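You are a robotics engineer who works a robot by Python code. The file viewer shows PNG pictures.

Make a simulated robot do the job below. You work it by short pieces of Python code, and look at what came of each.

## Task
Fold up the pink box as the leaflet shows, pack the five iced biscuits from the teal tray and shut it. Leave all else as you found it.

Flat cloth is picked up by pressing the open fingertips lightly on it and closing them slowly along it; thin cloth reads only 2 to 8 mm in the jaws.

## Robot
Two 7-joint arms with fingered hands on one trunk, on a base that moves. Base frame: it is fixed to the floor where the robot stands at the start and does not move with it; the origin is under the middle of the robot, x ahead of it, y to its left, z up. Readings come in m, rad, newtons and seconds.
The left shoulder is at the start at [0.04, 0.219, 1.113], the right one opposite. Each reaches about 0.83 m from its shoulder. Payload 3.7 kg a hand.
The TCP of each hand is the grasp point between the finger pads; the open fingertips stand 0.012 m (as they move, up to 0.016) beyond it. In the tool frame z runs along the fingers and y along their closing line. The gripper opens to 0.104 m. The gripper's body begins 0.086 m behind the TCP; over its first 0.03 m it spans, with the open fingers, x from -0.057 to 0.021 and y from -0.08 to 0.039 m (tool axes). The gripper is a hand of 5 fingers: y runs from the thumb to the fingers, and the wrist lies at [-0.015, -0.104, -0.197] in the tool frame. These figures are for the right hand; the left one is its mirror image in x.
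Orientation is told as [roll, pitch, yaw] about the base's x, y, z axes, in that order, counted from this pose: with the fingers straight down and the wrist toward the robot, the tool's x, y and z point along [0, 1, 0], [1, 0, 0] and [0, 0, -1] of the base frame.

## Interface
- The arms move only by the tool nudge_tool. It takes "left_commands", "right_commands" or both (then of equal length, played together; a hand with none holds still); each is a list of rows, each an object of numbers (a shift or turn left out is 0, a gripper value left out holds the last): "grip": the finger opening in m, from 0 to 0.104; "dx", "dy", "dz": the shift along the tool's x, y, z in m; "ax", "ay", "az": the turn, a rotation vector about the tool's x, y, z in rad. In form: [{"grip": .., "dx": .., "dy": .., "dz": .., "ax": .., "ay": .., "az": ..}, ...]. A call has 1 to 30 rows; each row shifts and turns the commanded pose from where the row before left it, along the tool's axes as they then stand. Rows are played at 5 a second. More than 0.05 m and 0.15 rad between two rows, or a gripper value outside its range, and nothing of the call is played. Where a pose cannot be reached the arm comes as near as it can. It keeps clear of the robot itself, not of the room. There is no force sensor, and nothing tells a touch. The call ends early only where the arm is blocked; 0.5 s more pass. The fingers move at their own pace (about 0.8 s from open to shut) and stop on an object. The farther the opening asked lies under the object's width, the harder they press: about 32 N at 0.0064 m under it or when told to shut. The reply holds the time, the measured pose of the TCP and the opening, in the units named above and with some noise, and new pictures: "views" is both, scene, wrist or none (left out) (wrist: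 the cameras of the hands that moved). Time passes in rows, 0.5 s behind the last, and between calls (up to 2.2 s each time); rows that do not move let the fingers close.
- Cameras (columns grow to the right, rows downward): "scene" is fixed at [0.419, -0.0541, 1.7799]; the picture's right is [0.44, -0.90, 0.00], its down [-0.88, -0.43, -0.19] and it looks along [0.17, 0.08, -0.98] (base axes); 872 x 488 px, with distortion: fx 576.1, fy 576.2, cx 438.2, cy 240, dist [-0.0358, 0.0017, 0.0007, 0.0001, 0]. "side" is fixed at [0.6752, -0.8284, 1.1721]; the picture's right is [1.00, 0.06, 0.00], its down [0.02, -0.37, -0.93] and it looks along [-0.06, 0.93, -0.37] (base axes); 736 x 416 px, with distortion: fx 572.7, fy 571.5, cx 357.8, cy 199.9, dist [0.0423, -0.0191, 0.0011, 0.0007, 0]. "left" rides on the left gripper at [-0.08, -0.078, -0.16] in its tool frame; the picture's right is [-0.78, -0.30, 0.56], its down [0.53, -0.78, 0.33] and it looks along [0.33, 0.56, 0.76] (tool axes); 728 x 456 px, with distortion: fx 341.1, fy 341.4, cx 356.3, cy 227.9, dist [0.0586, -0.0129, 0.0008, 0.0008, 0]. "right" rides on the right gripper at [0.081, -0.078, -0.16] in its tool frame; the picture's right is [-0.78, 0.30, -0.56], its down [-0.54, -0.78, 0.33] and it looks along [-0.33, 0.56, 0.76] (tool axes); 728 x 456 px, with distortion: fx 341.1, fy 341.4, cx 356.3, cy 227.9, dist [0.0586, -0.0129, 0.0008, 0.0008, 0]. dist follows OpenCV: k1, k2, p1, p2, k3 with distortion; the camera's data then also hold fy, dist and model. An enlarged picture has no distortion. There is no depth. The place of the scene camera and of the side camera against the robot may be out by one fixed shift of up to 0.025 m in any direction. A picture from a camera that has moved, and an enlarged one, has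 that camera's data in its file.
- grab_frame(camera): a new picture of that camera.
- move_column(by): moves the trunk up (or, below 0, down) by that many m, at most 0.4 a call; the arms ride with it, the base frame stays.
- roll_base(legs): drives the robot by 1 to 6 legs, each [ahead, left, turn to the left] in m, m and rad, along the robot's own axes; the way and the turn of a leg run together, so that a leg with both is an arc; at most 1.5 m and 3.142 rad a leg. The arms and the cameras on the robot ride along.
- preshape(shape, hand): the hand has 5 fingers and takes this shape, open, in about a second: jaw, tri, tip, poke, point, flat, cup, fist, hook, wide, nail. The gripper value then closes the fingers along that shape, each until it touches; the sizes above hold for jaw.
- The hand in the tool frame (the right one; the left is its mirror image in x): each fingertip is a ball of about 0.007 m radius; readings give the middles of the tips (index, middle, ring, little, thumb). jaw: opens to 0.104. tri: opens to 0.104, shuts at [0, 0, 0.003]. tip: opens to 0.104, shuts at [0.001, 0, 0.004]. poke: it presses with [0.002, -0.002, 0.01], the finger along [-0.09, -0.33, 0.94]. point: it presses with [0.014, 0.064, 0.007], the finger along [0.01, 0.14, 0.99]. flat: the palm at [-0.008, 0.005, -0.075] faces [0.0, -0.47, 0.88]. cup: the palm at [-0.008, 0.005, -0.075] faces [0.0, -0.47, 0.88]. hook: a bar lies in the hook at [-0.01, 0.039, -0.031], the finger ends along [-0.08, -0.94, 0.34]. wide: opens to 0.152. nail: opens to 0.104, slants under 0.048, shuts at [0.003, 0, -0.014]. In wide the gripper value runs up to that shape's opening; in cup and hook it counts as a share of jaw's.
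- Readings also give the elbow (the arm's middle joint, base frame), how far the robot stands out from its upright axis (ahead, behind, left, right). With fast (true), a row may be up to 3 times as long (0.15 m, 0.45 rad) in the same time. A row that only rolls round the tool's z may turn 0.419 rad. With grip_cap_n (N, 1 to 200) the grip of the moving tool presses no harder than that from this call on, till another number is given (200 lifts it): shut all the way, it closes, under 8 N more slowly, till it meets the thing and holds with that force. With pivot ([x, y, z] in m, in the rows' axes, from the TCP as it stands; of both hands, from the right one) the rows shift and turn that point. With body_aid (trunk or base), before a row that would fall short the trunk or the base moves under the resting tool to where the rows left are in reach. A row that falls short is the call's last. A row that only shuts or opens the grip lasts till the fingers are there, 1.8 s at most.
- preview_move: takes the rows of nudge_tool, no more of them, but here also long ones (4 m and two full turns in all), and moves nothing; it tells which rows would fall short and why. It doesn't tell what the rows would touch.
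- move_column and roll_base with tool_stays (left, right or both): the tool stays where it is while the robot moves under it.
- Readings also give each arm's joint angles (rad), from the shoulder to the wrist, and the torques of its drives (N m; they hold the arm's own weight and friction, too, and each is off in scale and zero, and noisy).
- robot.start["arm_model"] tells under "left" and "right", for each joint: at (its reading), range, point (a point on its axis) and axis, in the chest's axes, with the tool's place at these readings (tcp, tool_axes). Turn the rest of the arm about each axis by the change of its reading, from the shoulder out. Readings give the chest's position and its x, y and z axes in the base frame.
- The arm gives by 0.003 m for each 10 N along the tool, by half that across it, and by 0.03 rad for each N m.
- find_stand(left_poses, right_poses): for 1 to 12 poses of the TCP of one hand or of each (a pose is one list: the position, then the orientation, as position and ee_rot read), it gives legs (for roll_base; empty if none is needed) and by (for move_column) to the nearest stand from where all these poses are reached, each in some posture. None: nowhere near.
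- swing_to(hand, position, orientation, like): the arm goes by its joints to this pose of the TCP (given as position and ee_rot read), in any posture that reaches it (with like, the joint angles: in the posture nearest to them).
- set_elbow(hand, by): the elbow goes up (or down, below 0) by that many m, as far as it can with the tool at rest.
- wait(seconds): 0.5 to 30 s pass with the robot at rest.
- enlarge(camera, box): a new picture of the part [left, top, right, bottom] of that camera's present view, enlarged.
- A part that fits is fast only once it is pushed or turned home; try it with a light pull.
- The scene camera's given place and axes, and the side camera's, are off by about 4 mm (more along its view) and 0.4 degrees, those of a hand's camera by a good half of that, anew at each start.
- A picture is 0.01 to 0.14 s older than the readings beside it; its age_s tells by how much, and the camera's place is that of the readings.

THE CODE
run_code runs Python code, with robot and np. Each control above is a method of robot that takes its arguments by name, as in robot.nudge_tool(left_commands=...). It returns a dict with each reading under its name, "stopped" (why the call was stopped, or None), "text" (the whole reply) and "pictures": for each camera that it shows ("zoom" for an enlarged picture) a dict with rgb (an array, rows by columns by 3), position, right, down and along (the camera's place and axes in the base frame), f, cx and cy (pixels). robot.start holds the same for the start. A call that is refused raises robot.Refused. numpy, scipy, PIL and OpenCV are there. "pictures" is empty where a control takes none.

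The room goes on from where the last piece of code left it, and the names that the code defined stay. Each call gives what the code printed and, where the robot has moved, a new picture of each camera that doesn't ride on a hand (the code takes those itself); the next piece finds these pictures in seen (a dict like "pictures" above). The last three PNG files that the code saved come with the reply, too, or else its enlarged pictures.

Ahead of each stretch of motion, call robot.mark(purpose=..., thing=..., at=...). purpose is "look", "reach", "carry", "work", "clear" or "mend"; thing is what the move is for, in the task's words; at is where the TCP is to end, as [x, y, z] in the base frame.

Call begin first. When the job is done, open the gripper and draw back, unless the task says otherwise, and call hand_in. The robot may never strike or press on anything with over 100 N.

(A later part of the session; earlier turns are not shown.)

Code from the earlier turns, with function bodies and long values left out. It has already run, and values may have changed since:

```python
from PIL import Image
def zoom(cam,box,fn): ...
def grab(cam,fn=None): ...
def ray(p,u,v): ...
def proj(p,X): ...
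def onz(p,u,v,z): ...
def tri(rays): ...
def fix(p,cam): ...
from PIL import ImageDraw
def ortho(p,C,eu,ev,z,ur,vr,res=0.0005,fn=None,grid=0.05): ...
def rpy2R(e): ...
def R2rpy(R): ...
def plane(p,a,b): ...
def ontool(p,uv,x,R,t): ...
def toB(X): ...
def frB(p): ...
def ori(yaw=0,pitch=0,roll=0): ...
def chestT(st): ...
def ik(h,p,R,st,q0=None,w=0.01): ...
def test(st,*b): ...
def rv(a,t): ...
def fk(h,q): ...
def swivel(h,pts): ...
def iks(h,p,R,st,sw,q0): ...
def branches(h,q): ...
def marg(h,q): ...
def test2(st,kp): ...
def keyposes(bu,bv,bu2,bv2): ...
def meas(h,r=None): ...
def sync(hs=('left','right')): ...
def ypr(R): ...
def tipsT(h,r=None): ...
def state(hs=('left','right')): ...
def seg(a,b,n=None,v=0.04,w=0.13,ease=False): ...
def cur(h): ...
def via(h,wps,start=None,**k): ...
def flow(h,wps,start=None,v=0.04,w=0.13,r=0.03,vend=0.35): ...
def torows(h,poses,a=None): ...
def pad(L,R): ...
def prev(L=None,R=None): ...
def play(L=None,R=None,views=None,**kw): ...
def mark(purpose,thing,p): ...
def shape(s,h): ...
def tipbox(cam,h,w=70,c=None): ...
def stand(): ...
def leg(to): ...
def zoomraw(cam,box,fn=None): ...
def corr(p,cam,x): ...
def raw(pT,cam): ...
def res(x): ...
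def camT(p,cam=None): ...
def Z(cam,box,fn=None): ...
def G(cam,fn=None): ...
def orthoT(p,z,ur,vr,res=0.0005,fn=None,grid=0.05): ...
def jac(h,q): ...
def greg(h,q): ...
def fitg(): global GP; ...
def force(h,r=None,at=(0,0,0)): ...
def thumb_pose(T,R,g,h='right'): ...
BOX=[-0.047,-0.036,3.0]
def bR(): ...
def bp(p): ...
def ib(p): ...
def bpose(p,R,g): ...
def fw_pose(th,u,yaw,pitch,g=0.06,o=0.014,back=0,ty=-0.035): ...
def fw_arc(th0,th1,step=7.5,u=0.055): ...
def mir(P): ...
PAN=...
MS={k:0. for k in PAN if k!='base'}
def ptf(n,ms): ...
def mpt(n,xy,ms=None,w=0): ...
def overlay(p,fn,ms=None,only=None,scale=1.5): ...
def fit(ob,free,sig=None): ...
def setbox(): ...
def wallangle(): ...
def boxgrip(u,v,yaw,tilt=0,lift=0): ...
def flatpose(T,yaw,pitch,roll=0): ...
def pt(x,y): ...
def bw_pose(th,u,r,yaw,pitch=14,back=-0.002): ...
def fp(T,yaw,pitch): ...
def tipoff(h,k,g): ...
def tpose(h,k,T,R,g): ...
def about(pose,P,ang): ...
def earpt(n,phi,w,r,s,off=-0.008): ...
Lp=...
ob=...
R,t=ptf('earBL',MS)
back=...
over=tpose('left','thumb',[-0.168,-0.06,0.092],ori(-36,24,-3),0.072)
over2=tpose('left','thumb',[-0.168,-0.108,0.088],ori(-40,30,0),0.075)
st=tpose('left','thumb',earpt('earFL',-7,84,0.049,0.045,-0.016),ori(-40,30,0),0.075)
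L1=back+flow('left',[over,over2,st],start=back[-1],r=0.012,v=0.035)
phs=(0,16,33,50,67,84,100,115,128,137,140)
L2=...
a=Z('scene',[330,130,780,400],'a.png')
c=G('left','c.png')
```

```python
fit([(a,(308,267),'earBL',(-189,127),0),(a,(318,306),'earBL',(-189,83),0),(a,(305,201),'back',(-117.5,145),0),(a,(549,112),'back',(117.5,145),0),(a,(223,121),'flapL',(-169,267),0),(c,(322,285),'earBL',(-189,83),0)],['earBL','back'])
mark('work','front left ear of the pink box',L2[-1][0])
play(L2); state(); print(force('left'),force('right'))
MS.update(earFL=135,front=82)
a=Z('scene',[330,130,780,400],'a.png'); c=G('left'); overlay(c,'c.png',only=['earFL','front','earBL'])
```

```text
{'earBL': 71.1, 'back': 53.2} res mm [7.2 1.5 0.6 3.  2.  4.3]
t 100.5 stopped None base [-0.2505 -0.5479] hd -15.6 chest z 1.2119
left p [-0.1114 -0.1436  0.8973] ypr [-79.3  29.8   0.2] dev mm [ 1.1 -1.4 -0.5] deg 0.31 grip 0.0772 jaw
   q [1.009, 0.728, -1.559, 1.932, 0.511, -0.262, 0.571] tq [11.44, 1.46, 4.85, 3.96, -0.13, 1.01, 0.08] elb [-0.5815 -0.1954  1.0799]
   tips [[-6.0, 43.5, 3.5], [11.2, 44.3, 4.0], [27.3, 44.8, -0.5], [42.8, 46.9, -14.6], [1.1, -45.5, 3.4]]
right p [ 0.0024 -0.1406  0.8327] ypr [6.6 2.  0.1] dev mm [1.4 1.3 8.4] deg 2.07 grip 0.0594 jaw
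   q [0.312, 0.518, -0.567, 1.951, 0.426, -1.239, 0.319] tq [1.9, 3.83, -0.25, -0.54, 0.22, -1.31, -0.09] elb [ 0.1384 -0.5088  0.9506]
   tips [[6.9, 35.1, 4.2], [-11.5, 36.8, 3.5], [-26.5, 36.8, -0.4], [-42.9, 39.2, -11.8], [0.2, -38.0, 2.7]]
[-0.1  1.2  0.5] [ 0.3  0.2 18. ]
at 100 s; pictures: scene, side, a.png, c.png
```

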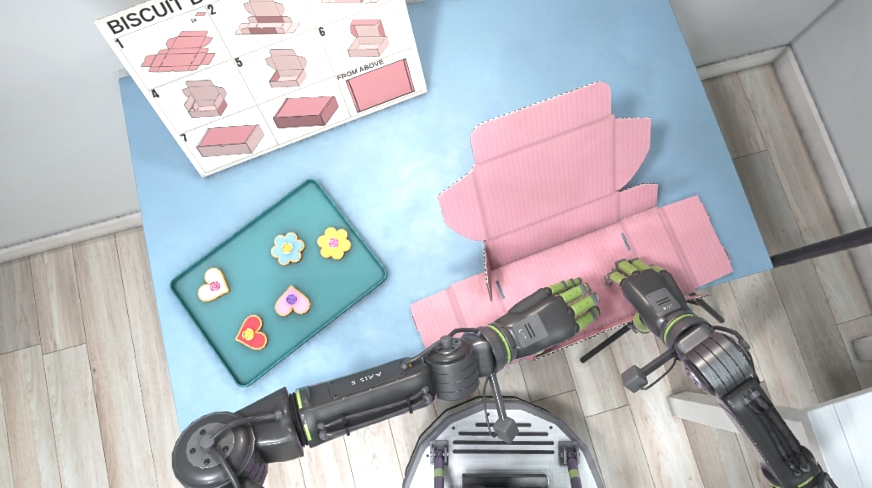

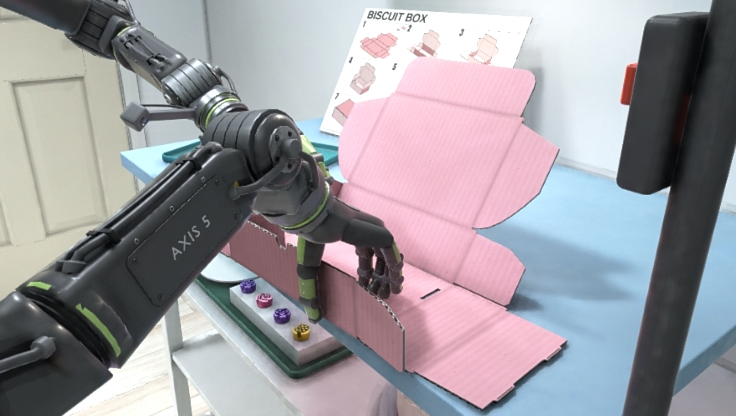

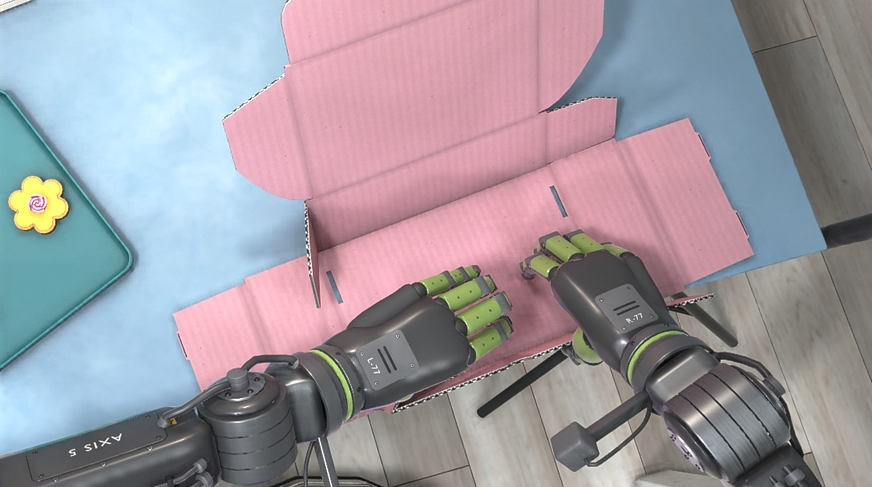

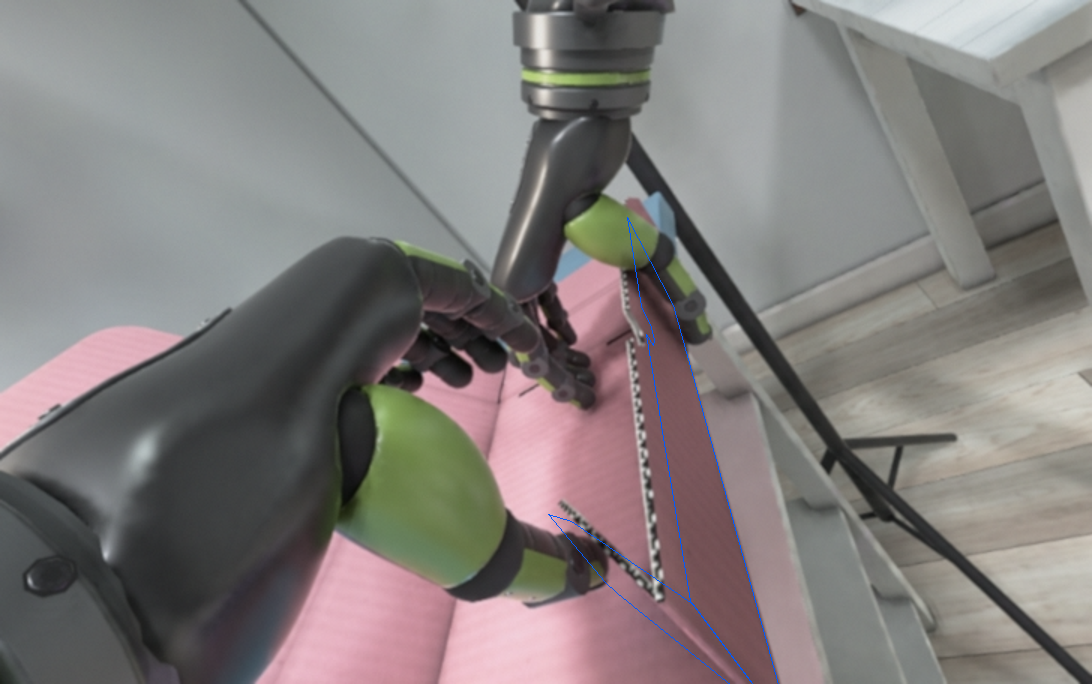

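```python
MS.update(earFL=76,front=85,earBL=75,back=53)
def side_thumb(h,th,a1,v,pitch,yaw,g=0.06,o=0.016,back=0.0):
    """thumb on the outer edge or face of the inner wall; th: side crease, a1: spine crease"""
    sx=-1 if h=='left' else 1; R=ori(yaw,pitch); a3=-(R@np.array([0,np.sin(0.28),np.cos(0.28)]))
    ph=np.arctan2(sx*a3[0],a3[2]); t=np.radians(th+a1); t0=np.radians(th)
    H=np.array([0.12+0.069*np.cos(t0),0.0015+0.069*np.sin(t0)]); d=np.array([np.cos(t),np.sin(t)]); n=np.array([np.sin(t),-np.cos(t)])
    a=np.array([np.sin(ph),np.cos(ph)]); m=np.array([np.cos(ph),-np.sin(ph)])
    if np.pi/2-ph-t>0: T=H+0.074*d+0.0015*n+(0.0075+back)*m-o*a
    else: T=H+(0.074-o)*d+(0.009+back)*n
    return tpose(h,'thumb',[sx*T[0],v,T[1]],R,g)
bk=[tpose('left','thumb',earpt('earFL',f,85,0.049,0.047,-0.011),ori(-84,30,0),0.075) for f in (125,103,80)]
st=side_thumb('left',0,0,-0.06,35,-82,back=0.006)
w1=tpose('left','thumb',[-0.235,-0.05,0.05],ori(-82,32),0.07); w2=tpose('left','thumb',[-0.288,-0.06,0.022],ori(-82,35),0.06); w3=tpose('left','thumb',[-0.284,-0.06,-0.016],ori(-82,35),0.06)
L1=bk+flow('left',[w1,w2,w3,st],start=bk[-1],r=0.01,v=0.035)
print(ib(st[0]+st[1]@tipoff('left','thumb',0.06)),len(L1)); prev(L1)
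mark('reach','left side wall of the pink box',L1[-1][0])
play(L1); state(); print(ib(tipsT('left')))
a=Z('scene',[330,130,780,440]); overlay(a,'a.png'); c=G('left','c.png')
```

```text
[-0.2591 -0.06   -0.0206] 11
every row is in reach
left fingertips at the last pose, as now bent (base frame): [[0.418, -0.12, 0.847], [0.427, -0.106, 0.847], [0.435, -0.092, 0.851], [0.439, -0.076, 0.864], [0.362, -0.072, 0.796]]
t 103.2 stopped None base [-0.2505 -0.5479] hd -15.6 chest z 1.2124
left p [-0.2921 -0.1745  0.8244] ypr [-76.4  34.8   0.3] dev mm [ 1.2 -0.3 -0.4] deg 0.33 grip 0.0607 jaw
   q [0.597, 1.185, -1.48, 1.943, 0.518, 0.278, 0.29] tq [6.63, 7.12, 3.75, 4.45, 0.17, 1.08, -0.02] elb [-0.7056 -0.2971  1.1033]
   tips [[-6.3, 37.4, 4.6], [10.6, 37.9, 4.4], [26.4, 38.4, 0.3], [42.5, 40.2, -12.2], [-0.2, -38.1, 2.5]]
right p [ 0.0017 -0.1421  0.8336] ypr [ 6.8  1.9 -0.2] dev mm [ 0.7 -0.2  9.3] deg 1.99 grip 0.0595 jaw
   q [0.312, 0.518, -0.569, 1.953, 0.424, -1.241, 0.318] tq [2.52, 2.83, -0.21, -1.11, 0.36, -1.12, -0.02] elb [ 0.1384 -0.5088  0.9506]
   tips [[5.8, 36.0, 4.5], [-10.7, 38.8, 4.3], [-26.5, 36.8, -0.4], [-42.9, 39.2, -11.8], [0.2, -38.0, 2.7]]
[[-0.1955 -0.0581  0.0205]
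 [-0.1976 -0.0413  0.021 ]
 [-0.2017 -0.026   0.0247]
 [-0.2096 -0.0109  0.0361]
 [-0.2589 -0.0607 -0.0209]]
at 103 s; pictures: scene, side, a.png, c.png
```

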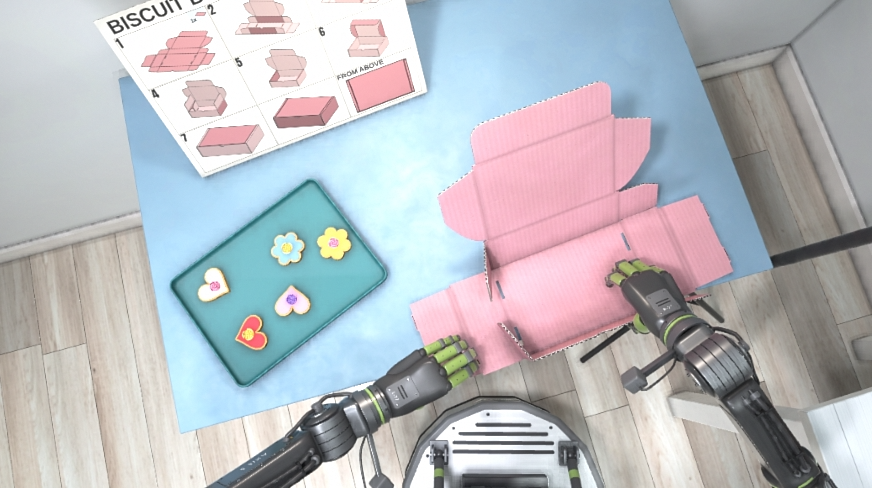

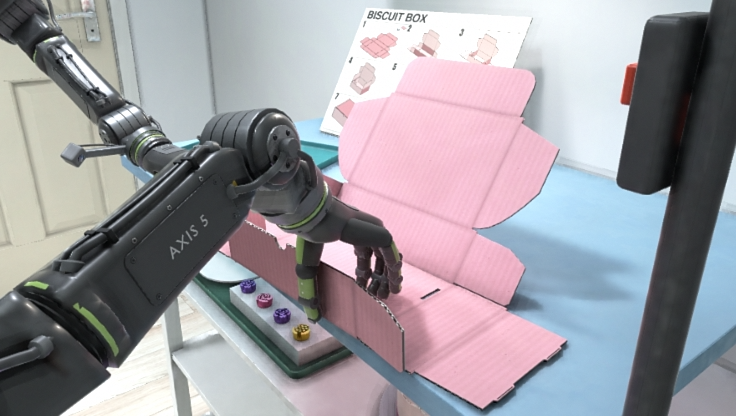

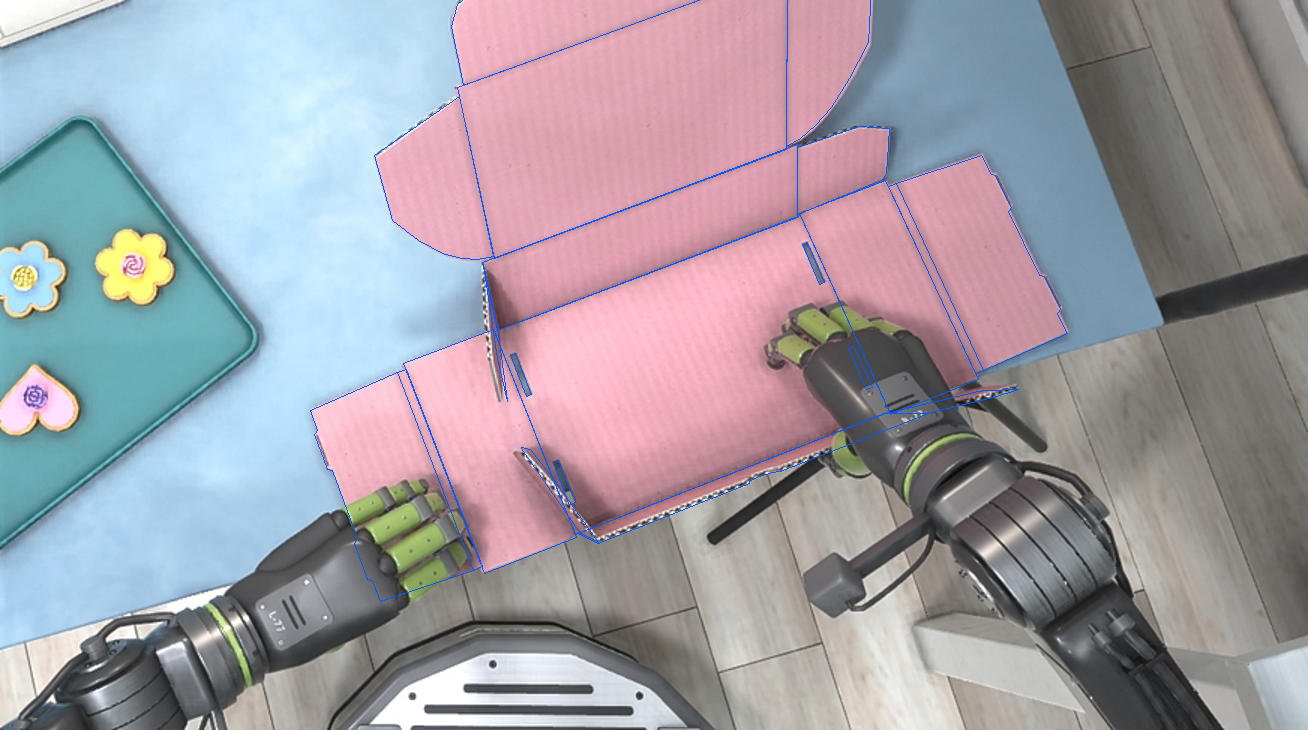

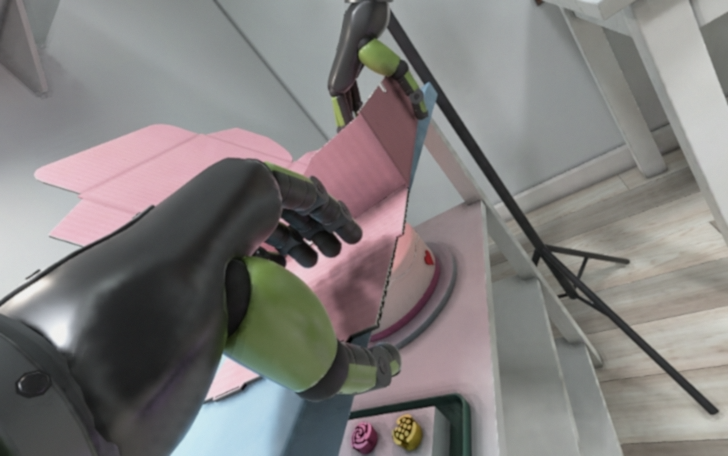

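```python
import inspect
state()
print(MS, BOX)
p1=Z('scene',[330,130,780,400],'a.png')
p2=Z('side',[200,20,620,416],'b.png')
p3=G('left','c.png')
```

```text
t 103.2 stopped None base [-0.2505 -0.5479] hd -15.6 chest z 1.2124
left p [-0.2921 -0.1745  0.8244] ypr [-76.4  34.8   0.3] dev mm [ 1.2 -0.3 -0.4] deg 0.33 grip 0.0607 jaw
   q [0.597, 1.185, -1.48, 1.943, 0.518, 0.278, 0.29] tq [6.63, 7.12, 3.75, 4.45, 0.17, 1.08, -0.02] elb [-0.7056 -0.2971  1.1033]
   tips [[-6.3, 37.4, 4.6], [10.6, 37.9, 4.4], [26.4, 38.4, 0.3], [42.5, 40.2, -12.2], [-0.2, -38.1, 2.5]]
right p [ 0.0017 -0.1421  0.8336] ypr [ 6.8  1.9 -0.2] dev mm [ 0.7 -0.2  9.3] deg 1.99 grip 0.0595 jaw
   q [0.312, 0.518, -0.569, 1.953, 0.424, -1.241, 0.318] tq [2.52, 2.83, -0.21, -1.11, 0.36, -1.12, -0.02] elb [ 0.1384 -0.5088  0.9506]
   tips [[5.8, 36.0, 4.5], [-10.7, 38.8, 4.3], [-26.5, 36.8, -0.4], [-42.9, 39.2, -11.8], [0.2, -38.0, 2.7]]
{'front': 85, 'back': 53, 'lid': 1.0689244815068866, 'tuck': 0.0, 'earFR': -7.621757874188886, 'earBR': -1.27119742591891, 'flapR': -0.968456987323006, 'sideR': 0, 'spineR': 0.0, 'innerR': 0.0, 'earFL': 76, 'earBL': 75, 'flapL': 0, 'sideL': -0.393809531218661, 'spineL': 0.0, 'innerL': 0.0, 'u': -69.34389923265459, 'v': -95.98840851380514, 'z': 0, 'yaw': 5.592259026748691, 'rx': 0, 'ry': 0} [-0.06934389923265459, -0.09598840851380513, 5.592259026748691]
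at 103 s; pictures: a.png, b.png, c.png
```

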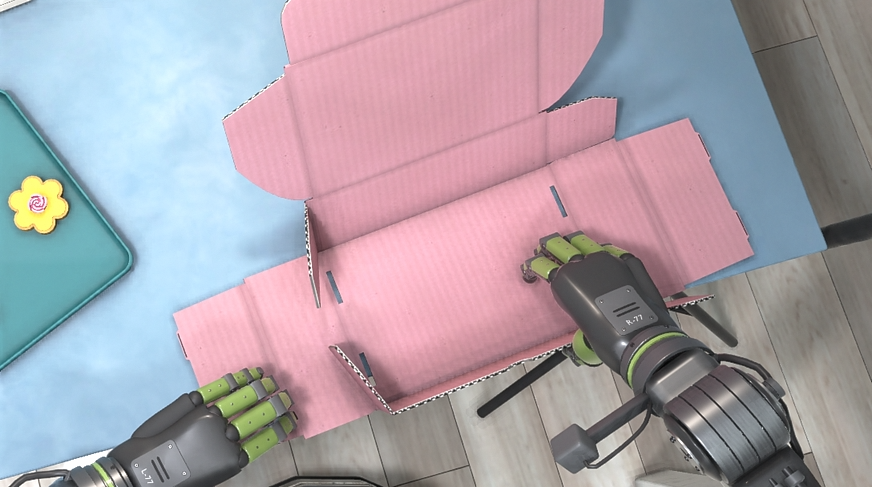

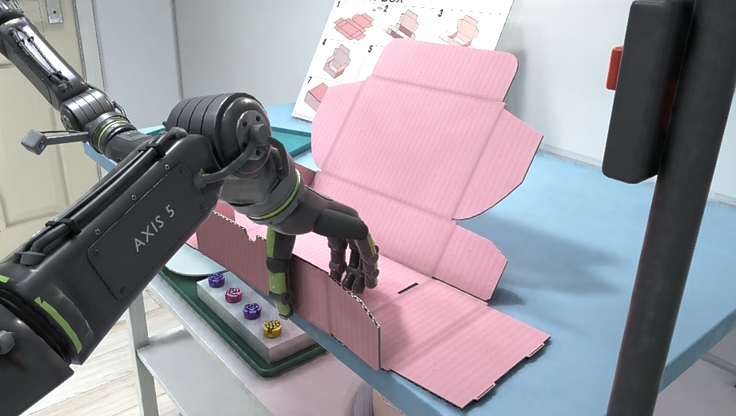

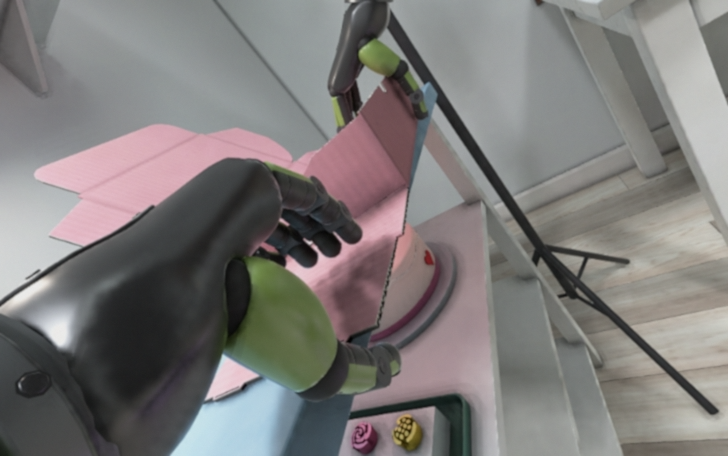

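```python
def showp(h,P):
    p,R,g=P
    print('tcp',np.round(ib(p)*1e3),'thumb',np.round(ib(p+R@tipoff(h,'thumb',g))*1e3),'index',np.round(ib(p+R@tipoff(h,'index',g))*1e3),'little',np.round(ib(p+R@np.array([0.0425*(1 if h=='left' else -1),g/2+0.01,-0.012]))*1e3),'wrist',np.round(ib(p+R@np.array([0.015*(1 if h=='left' else -1),-0.104,-0.197]))*1e3))
W=[]
for th in [0,10,20,30,40,50,60,70,80,90]:
    f=th/90
    P=side_thumb('left',th,0,-0.06+0.02*min(1,max(0,(th-20)/50)),35-7*f,-82-3*f); W.append(P); print(th,end=' '); showp('left',P)
for a1 in [15,30,45,60]:
    P=side_thumb('left',90,a1,-0.04,28,-85); W.append(P); print('a',a1,end=' '); showp('left',P)
rows=flow('left',W,v=0.025,r=0.01); print(len(rows)); prev(L=rows)
print(force('right'),force('left'))
for n,w in(('earBL',53),('earFL',85)):
    print(n,[np.round(earpt(n,90,w,r,s,0)*1e3) for r,s in((0,0.069),(0.072,0.069),(0.072,0.0))])
```

```text
0 tcp [-227.  -56.    8.] thumb [-255.  -60.  -16.] index [-193.  -57.   26.] little [-207.  -10.   41.] wrist [-425.  -69.  110.]
10 tcp [-225.  -56.   32.] thumb [-254.  -60.    9.] index [-191.  -58.   50.] little [-204.  -10.   65.] wrist [-422.  -67.  137.]
20 tcp [-218.  -56.   56.] thumb [-248.  -60.   33.] index [-185.  -58.   73.] little [-197.  -11.   88.] wrist [-414.  -66.  163.]
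30 tcp [-208.  -52.   78.] thumb [-238.  -56.   55.] index [-174.  -54.   95.] little [-186.   -7.  110.] wrist [-402.  -61.  188.]
40 tcp [-194.  -49.   98.] thumb [-224.  -52.   76.] index [-160.  -51.  115.] little [-171.   -3.  130.] wrist [-387.  -56.  211.]
50 tcp [-178.  -45.  115.] thumb [-209.  -48.   93.] index [-144.  -47.  131.] little [-155.    1.  146.] wrist [-370.  -51.  230.]
60 tcp [-161.  -41.  128.] thumb [-191.  -44.  107.] index [-126.  -43.  144.] little [-137.    4.  159.] wrist [-351.  -46.  246.]
70 tcp [-141.  -37.  139.] thumb [-172.  -40.  118.] index [-106.  -40.  154.] little [-117.    8.  169.] wrist [-329.  -41.  259.]
80 tcp [-120.  -37.  146.] thumb [-151.  -40.  125.] index [-85. -40. 160.] little [-95.   8. 175.] wrist [-306.  -39.  268.]
90 tcp [-98. -37. 149.] thumb [-129.  -40.  128.] index [-62. -40. 163.] little [-72.   8. 178.] wrist [-283.  -38.  274.]
a 15 tcp [-82. -37. 149.] thumb [-114.  -40.  129.] index [-47. -40. 163.] little [-56.   8. 178.] wrist [-267.  -38.  274.]
a 30 tcp [-67. -37. 145.] thumb [-99. -40. 125.] index [-32. -40. 159.] little [-42.   8. 175.] wrist [-252.  -38.  271.]
a 45 tcp [-54. -37. 138.] thumb [-85. -40. 118.] index [-19. -40. 152.] little [-28.   8. 167.] wrist [-239.  -38.  263.]
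a 60 tcp [-43. -37. 127.] thumb [-74. -40. 107.] index [ -8. -40. 141.] little [-17.   8. 157.] wrist [-228.  -38.  253.]
13
every row is in reach
left fingertips at the last pose, as now bent (base frame): [[0.563, -0.235, 0.963], [0.574, -0.222, 0.963], [0.583, -0.208, 0.967], [0.589, -0.194, 0.978], [0.514, -0.189, 0.929]]
[ 1.4 -1.5 19.4] [-0.8 -0.2  0.5]
earBL [array([-117.,  118.,   57.]), array([-117.,   60.,  100.]), array([-117.,   18.,   45.])]
earFL [array([-117.,  -82.,   70.]), array([-117.,  -10.,   77.]), array([-117.,   -4.,    8.])]
at 103 s; pictures: scene, side
```

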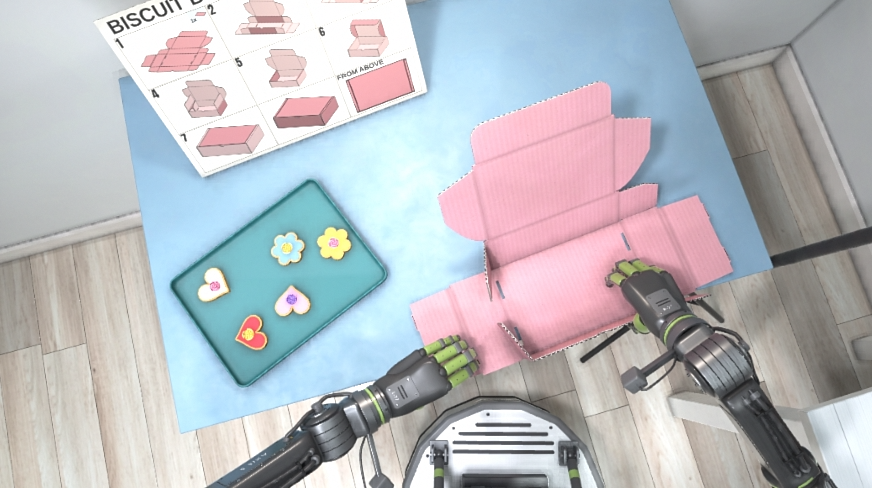

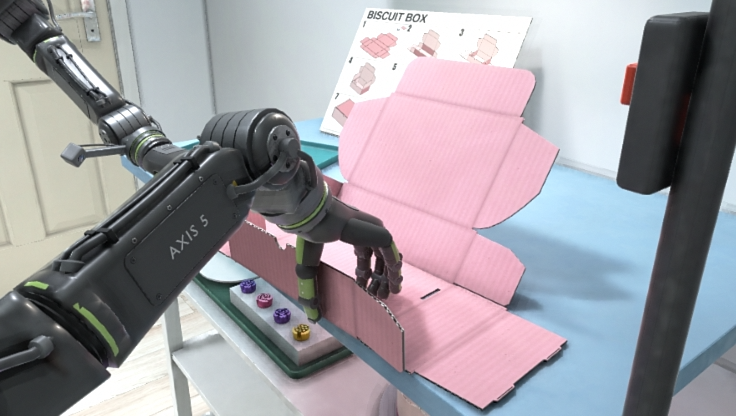

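```python
mark('work','pink box: left side wall up',W[9][0])
rows=flow('left',W[:7],v=0.022,r=0.01)
r=play(L=rows,views='wrist'); state(); print(force('right'),force('left'))
p1=Z('scene',[330,130,780,400],'a.png')
p2=Z('side',[200,20,620,416],'b.png')
p3=G('left','c.png')
```

```text
t 105.3 stopped None base [-0.2505 -0.5479] hd -15.6 chest z 1.2128
left p [-0.2251 -0.1529  0.9495] ypr [-78.6  30.1   0.3] dev mm [ 0.3 -0.7 -0.4] deg 0.41 grip 0.0589 jaw
   q [1.318, 1.134, -1.84, 2.203, 0.571, -0.086, 0.616] tq [9.45, 2.27, 5.28, 2.92, -0.1, 1.03, 0.02] elb [-0.6814 -0.2372  1.1669]
   tips [[-6.3, 37.4, 4.6], [10.6, 37.9, 4.4], [26.4, 38.4, 0.3], [42.5, 40.2, -12.2], [0.8, -37.1, 2.2]]
right p [ 0.0027 -0.141   0.8341] ypr [ 7.2  1.9 -0.2] dev mm [1.7 0.9 9.8] deg 1.96 grip 0.0596 jaw
   q [0.314, 0.518, -0.571, 1.951, 0.428, -1.239, 0.312] tq [2.57, 3.2, 0.12, -0.69, 0.28, -1.21, -0.05] elb [ 0.1384 -0.5088  0.9506]
   tips [[5.1, 37.2, 4.6], [-10.7, 38.8, 4.3], [-26.5, 36.8, -0.4], [-42.9, 39.2, -11.8], [0.2, -38.0, 2.7]]
[ 0.7 -0.2 17.8] [ 0.9  0.2 -1.1]
at 105 s; pictures: scene, side, a.png, b.png, c.png
```

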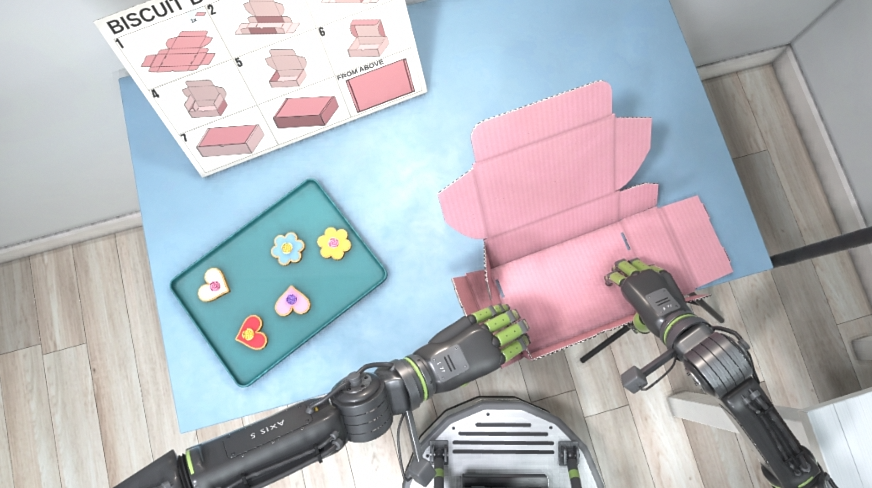

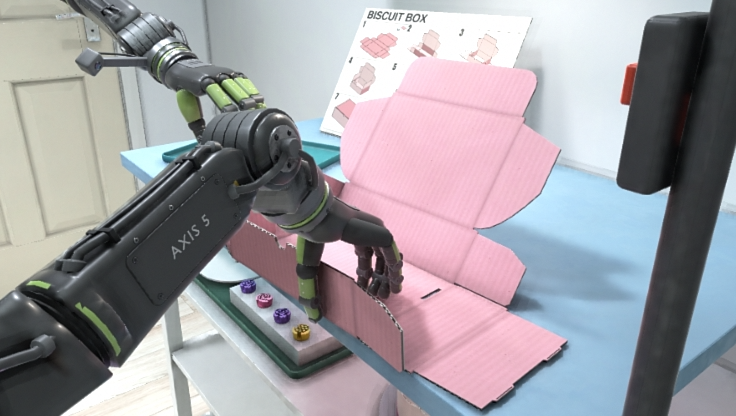

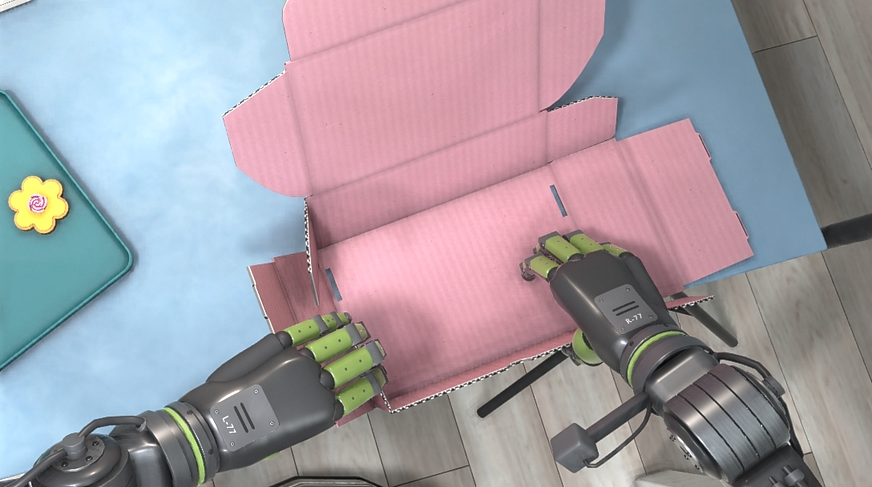

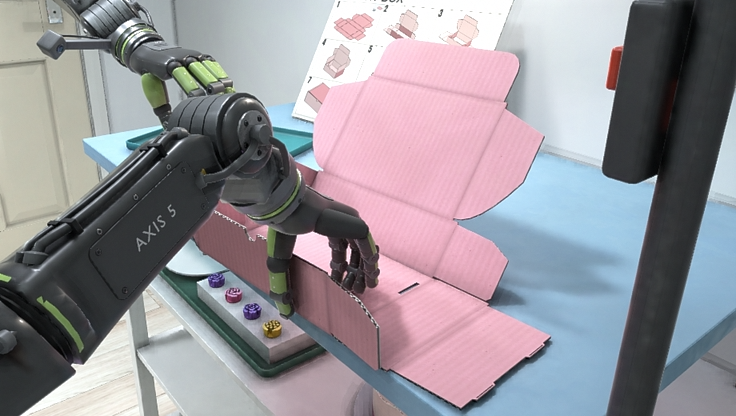

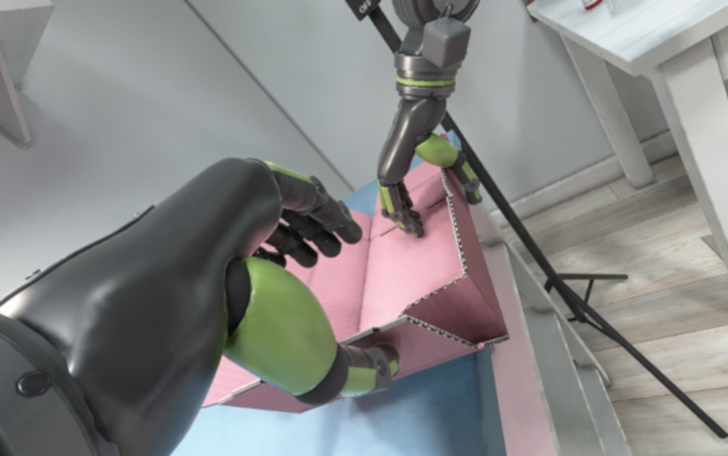

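```python
rows=flow('left',W[7:],v=0.022,r=0.01)
r=play(L=rows,views='wrist'); state(); print(force('right'),force('left'))
p1=Z('scene',[330,130,780,400],'a.png')
p2=Z('side',[200,20,620,416],'b.png')
p3=G('left','c.png')
```

```text
t 107.4 stopped None base [-0.2505 -0.5479] hd -15.6 chest z 1.2128
left p [-0.1071 -0.1384  0.9507] ypr [-79.7  27.5   0.1] dev mm [ 1.3 -1.1  1.7] deg 0.59 grip 0.0616 jaw
   q [1.288, 0.726, -1.705, 2.004, 0.593, -0.318, 0.71] tq [11.94, -0.03, 5.38, 2.41, -0.38, 0.96, 0.03] elb [-0.5753 -0.1686  1.1416]
   tips [[-6.3, 37.4, 4.6], [10.6, 37.9, 4.4], [26.4, 38.4, 0.3], [42.5, 40.2, -12.2], [0.7, -39.0, 3.1]]
right p [ 0.0028 -0.1409  0.8341] ypr [ 7.1  2.1 -0.2] dev mm [1.8 1.  9.8] deg 2.13 grip 0.0641 jaw
   q [0.314, 0.518, -0.571, 1.951, 0.428, -1.237, 0.311] tq [2.0, 3.78, 0.1, -0.77, 0.31, -1.13, -0.05] elb [ 0.1384 -0.5088  0.9506]
   tips [[6.1, 37.9, 4.3], [-11.1, 36.5, 3.7], [-26.5, 36.8, -0.4], [-42.9, 39.2, -11.8], [0.0, -39.2, 4.0]]
[ 0.9 -0.7 18.3] [-4.4 -0.5  2.5]
at 107 s; pictures: scene, side, a.png, b.png, c.png
```

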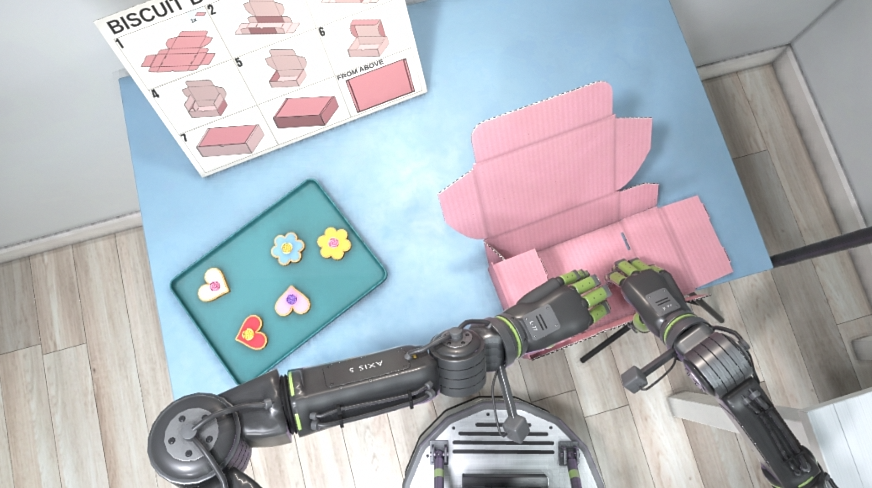

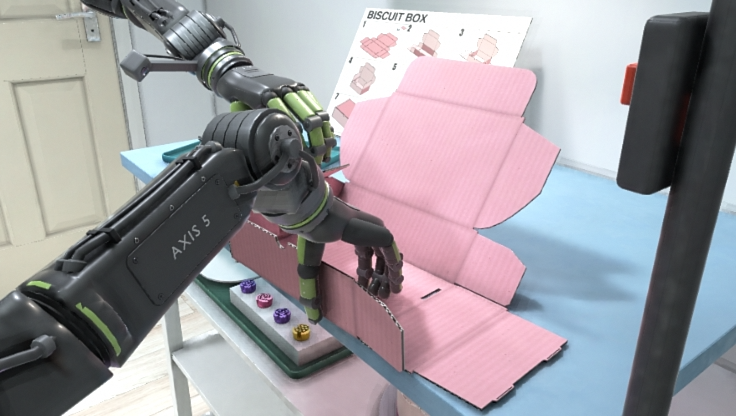

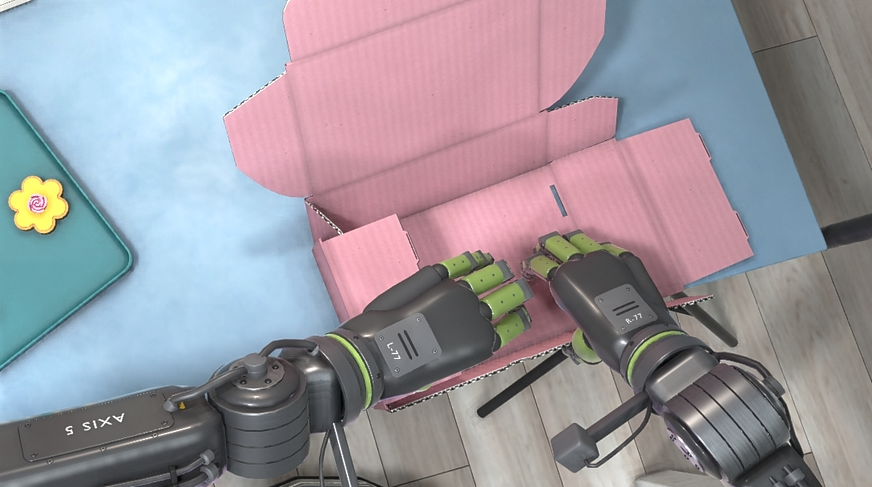

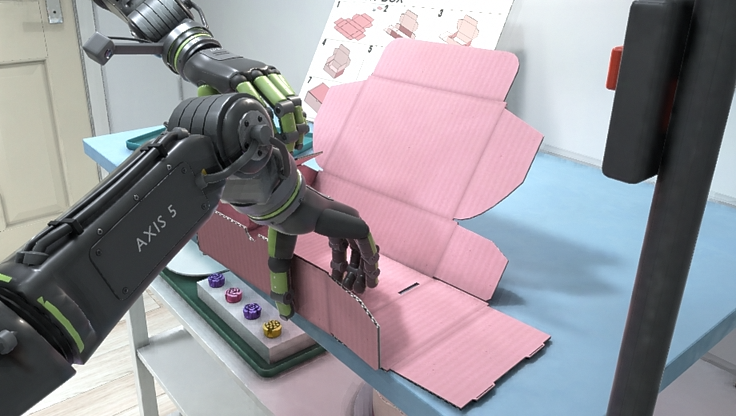

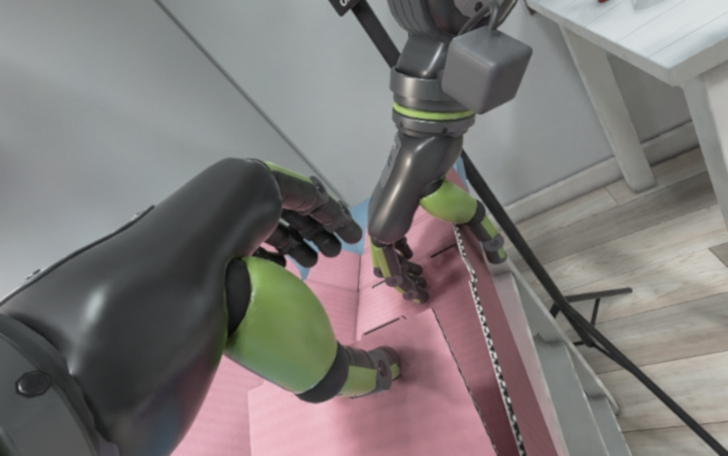

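```python
p1=Z('scene',[450,200,600,320],'a.png')
p2=Z('side',[270,110,410,240],'b.png')
MS.update(sideL=90,spineL=60,innerL=0,earBL=115,earFL=90)
p3=Z('scene',[400,160,760,400],None) if False else Z('scene',[400,160,760,400],'c.png'); overlay(p3,'c.png')
```

```text
at 107 s; pictures: a.png, b.png, c.png
```

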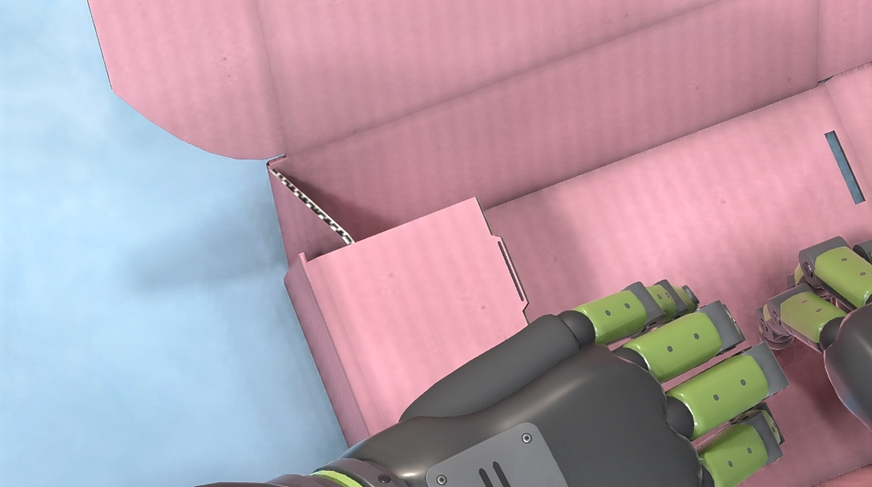

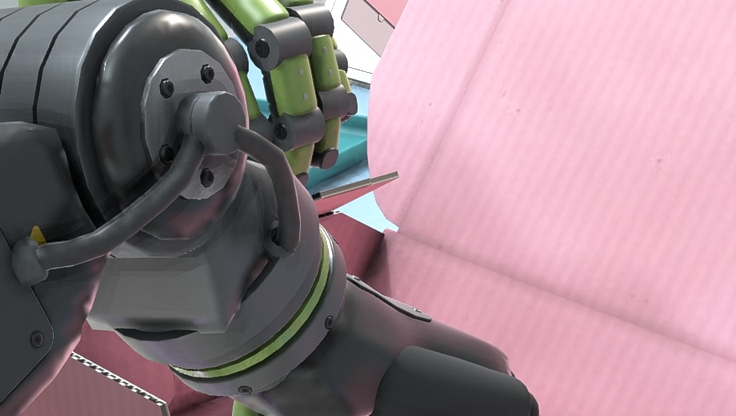

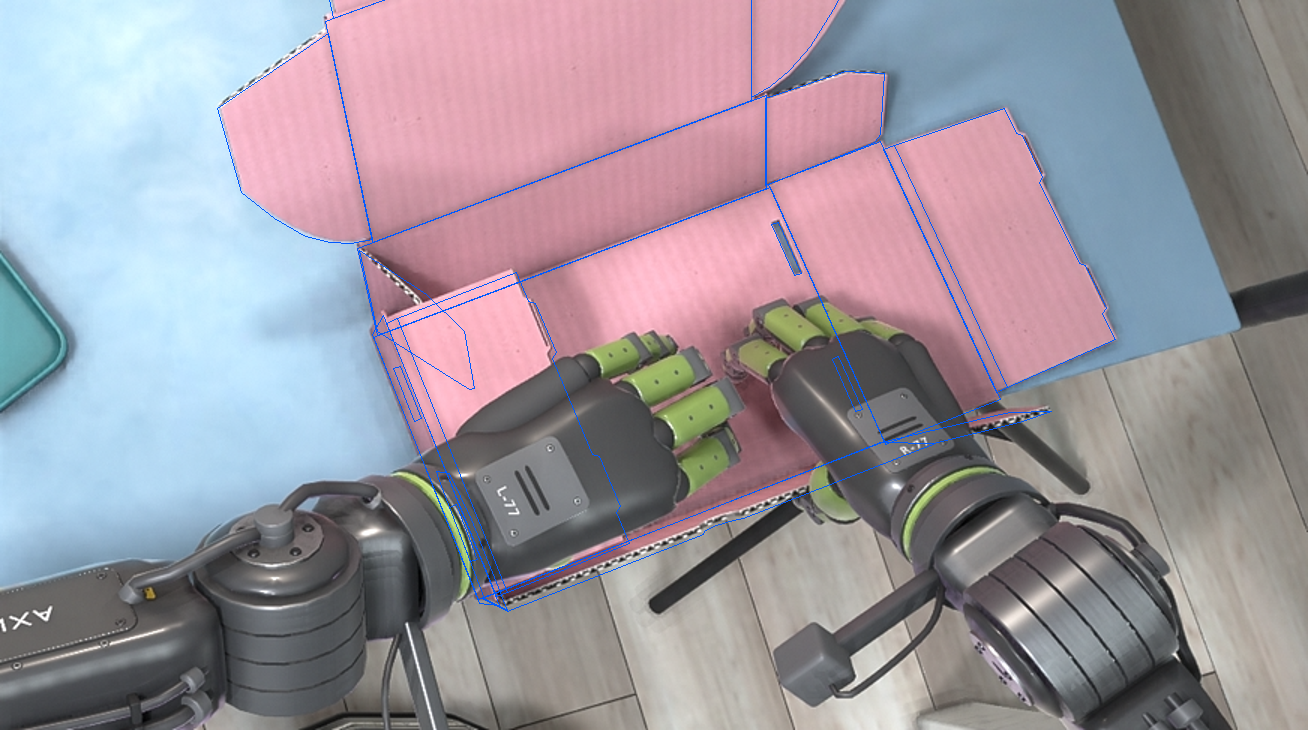

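```python
import cv2
pz=Z('left',[300,20,600,330],'a.png')
print({k:(v.shape if hasattr(v,'shape') else v) for k,v in pz.items()})
p,R=meas('right')
ys=np.arange(-0.17,0.10,0.0004); zs=np.arange(-0.24,0.03,0.0004)
Y,Zz=np.meshgrid(ys,zs); X=p+np.stack([0*Y+0.004,Y,Zz],-1).reshape(-1,3)@R.T
uv=proj(pz,X).reshape(*Y.shape,2).astype(np.float32)
im=cv2.remap(pz['rgb'],uv[...,0],uv[...,1],cv2.INTER_LINEAR)
I=Image.fromarray(im); d=ImageDraw.Draw(I)
for y in np.arange(-0.16,0.1,0.02):
    x=(y+0.17)/0.0004; d.line([(x,0),(x,I.height)],fill=(0,200,255)); d.text((x+2,2),'%d'%round(y*1e3),fill=(255,255,0))
for z in np.arange(-0.22,0.03,0.02):
    x=(z+0.24)/0.0004; d.line([(0,x),(I.width,x)],fill=(0,200,255)); d.text((2,x+2),'%d'%round(z*1e3),fill=(255,255,0))
I.save('b.png')
for k in PAN: print(k,PAN[k])
```

```text
{'position': (3,), 'right': (3,), 'down': (3,), 'along': (3,), 'f': 506.8, 'cx': 229.6, 'cy': 302.8, 'age_s': 0.041, 'rgb': (453, 728, 3), 'cam': 'left'}
base (None, None, None, [(-120, -76), (120, -76), (120, 76), (-120, 76)])
front ('base', (0, -76), (-1, 0), [(-117.5, -76), (-117.5, -145), (-11, -145), (-8, -137), (0, -134), (8, -137), (11, -145), (117.5, -145), (117.5, -76)])
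back ('base', (0, 76), (1, 0), [(-117.5, 76), (-117.5, 145), (117.5, 145), (117.5, 76)])
lid ('back', (0, 145), (1, 0), [(-109, 145), (-109, 294), (109, 294), (109, 145)])
tuck ('lid', (0, 294), (1, 0), [(-105, 294), (-105, 338), (-99, 351), (-85, 357), (85, 357), (99, 351), (105, 338), (105, 294)])
earFR ('front', (117, 0), (0, -1), [(117, -79), (185, -79), (189, -83), (189, -127), (165, -139.5), (117, -143)])
earBR ('back', (117, 0), (0, -1), [(117, 79), (185, 79), (189, 83), (189, 127), (165, 139.5), (117, 143)])
flapR ('lid', (109, 0), (0, -1), [(109, 147), (120, 150), (131, 156), (143, 167), (156, 186), (169, 211), (169, 267), (109, 287)])
sideR ('base', (120, 0), (0, -1), [(120, -78), (189, -78), (189, 78), (120, 78)])
spineR ('sideR', (189, 0), (0, -1), [(189, -73.5), (195.5, -73.5), (195.5, 73.5), (189, 73.5)])
innerR ('spineR', (195.5, 0), (0, -1), [(195.5, -73.5), (263, -70.5), (263, -55), (266, -53), (266, -27), (263, -25), (263, 25), (266, 27), (266, 53), (263, 55), (263, 70.5), (195.5, 73.5)])
earFL ('front', (-117, 0), (0, 1), [(-117, -79), (-185, -79), (-189, -83), (-189, -127), (-165, -139.5), (-117, -143)])
earBL ('back', (-117, 0), (0, 1), [(-117, 79), (-185, 79), (-189, 83), (-189, 127), (-165, 139.5), (-117, 143)])
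flapL ('lid', (-109, 0), (0, 1), [(-109, 147), (-120, 150), (-131, 156), (-143, 167), (-156, 186), (-169, 211), (-169, 267), (-109, 287)])
sideL ('base', (-120, 0), (0, 1), [(-120, -78), (-189, -78), (-189, 78), (-120, 78)])
spineL ('sideL', (-189, 0), (0, 1), [(-189, -73.5), (-195.5, -73.5), (-195.5, 73.5), (-189, 73.5)])
innerL ('spineL', (-195.5, 0), (0, 1), [(-195.5, -73.5), (-263, -70.5), (-263, -55), (-266, -53), (-266, -27), (-263, -25), (-263, 25), (-266, 27), (-266, 53), (-263, 55), (-263, 70.5), (-195.5, 73.5)])
at 107 s; pictures: a.png, b.png
```

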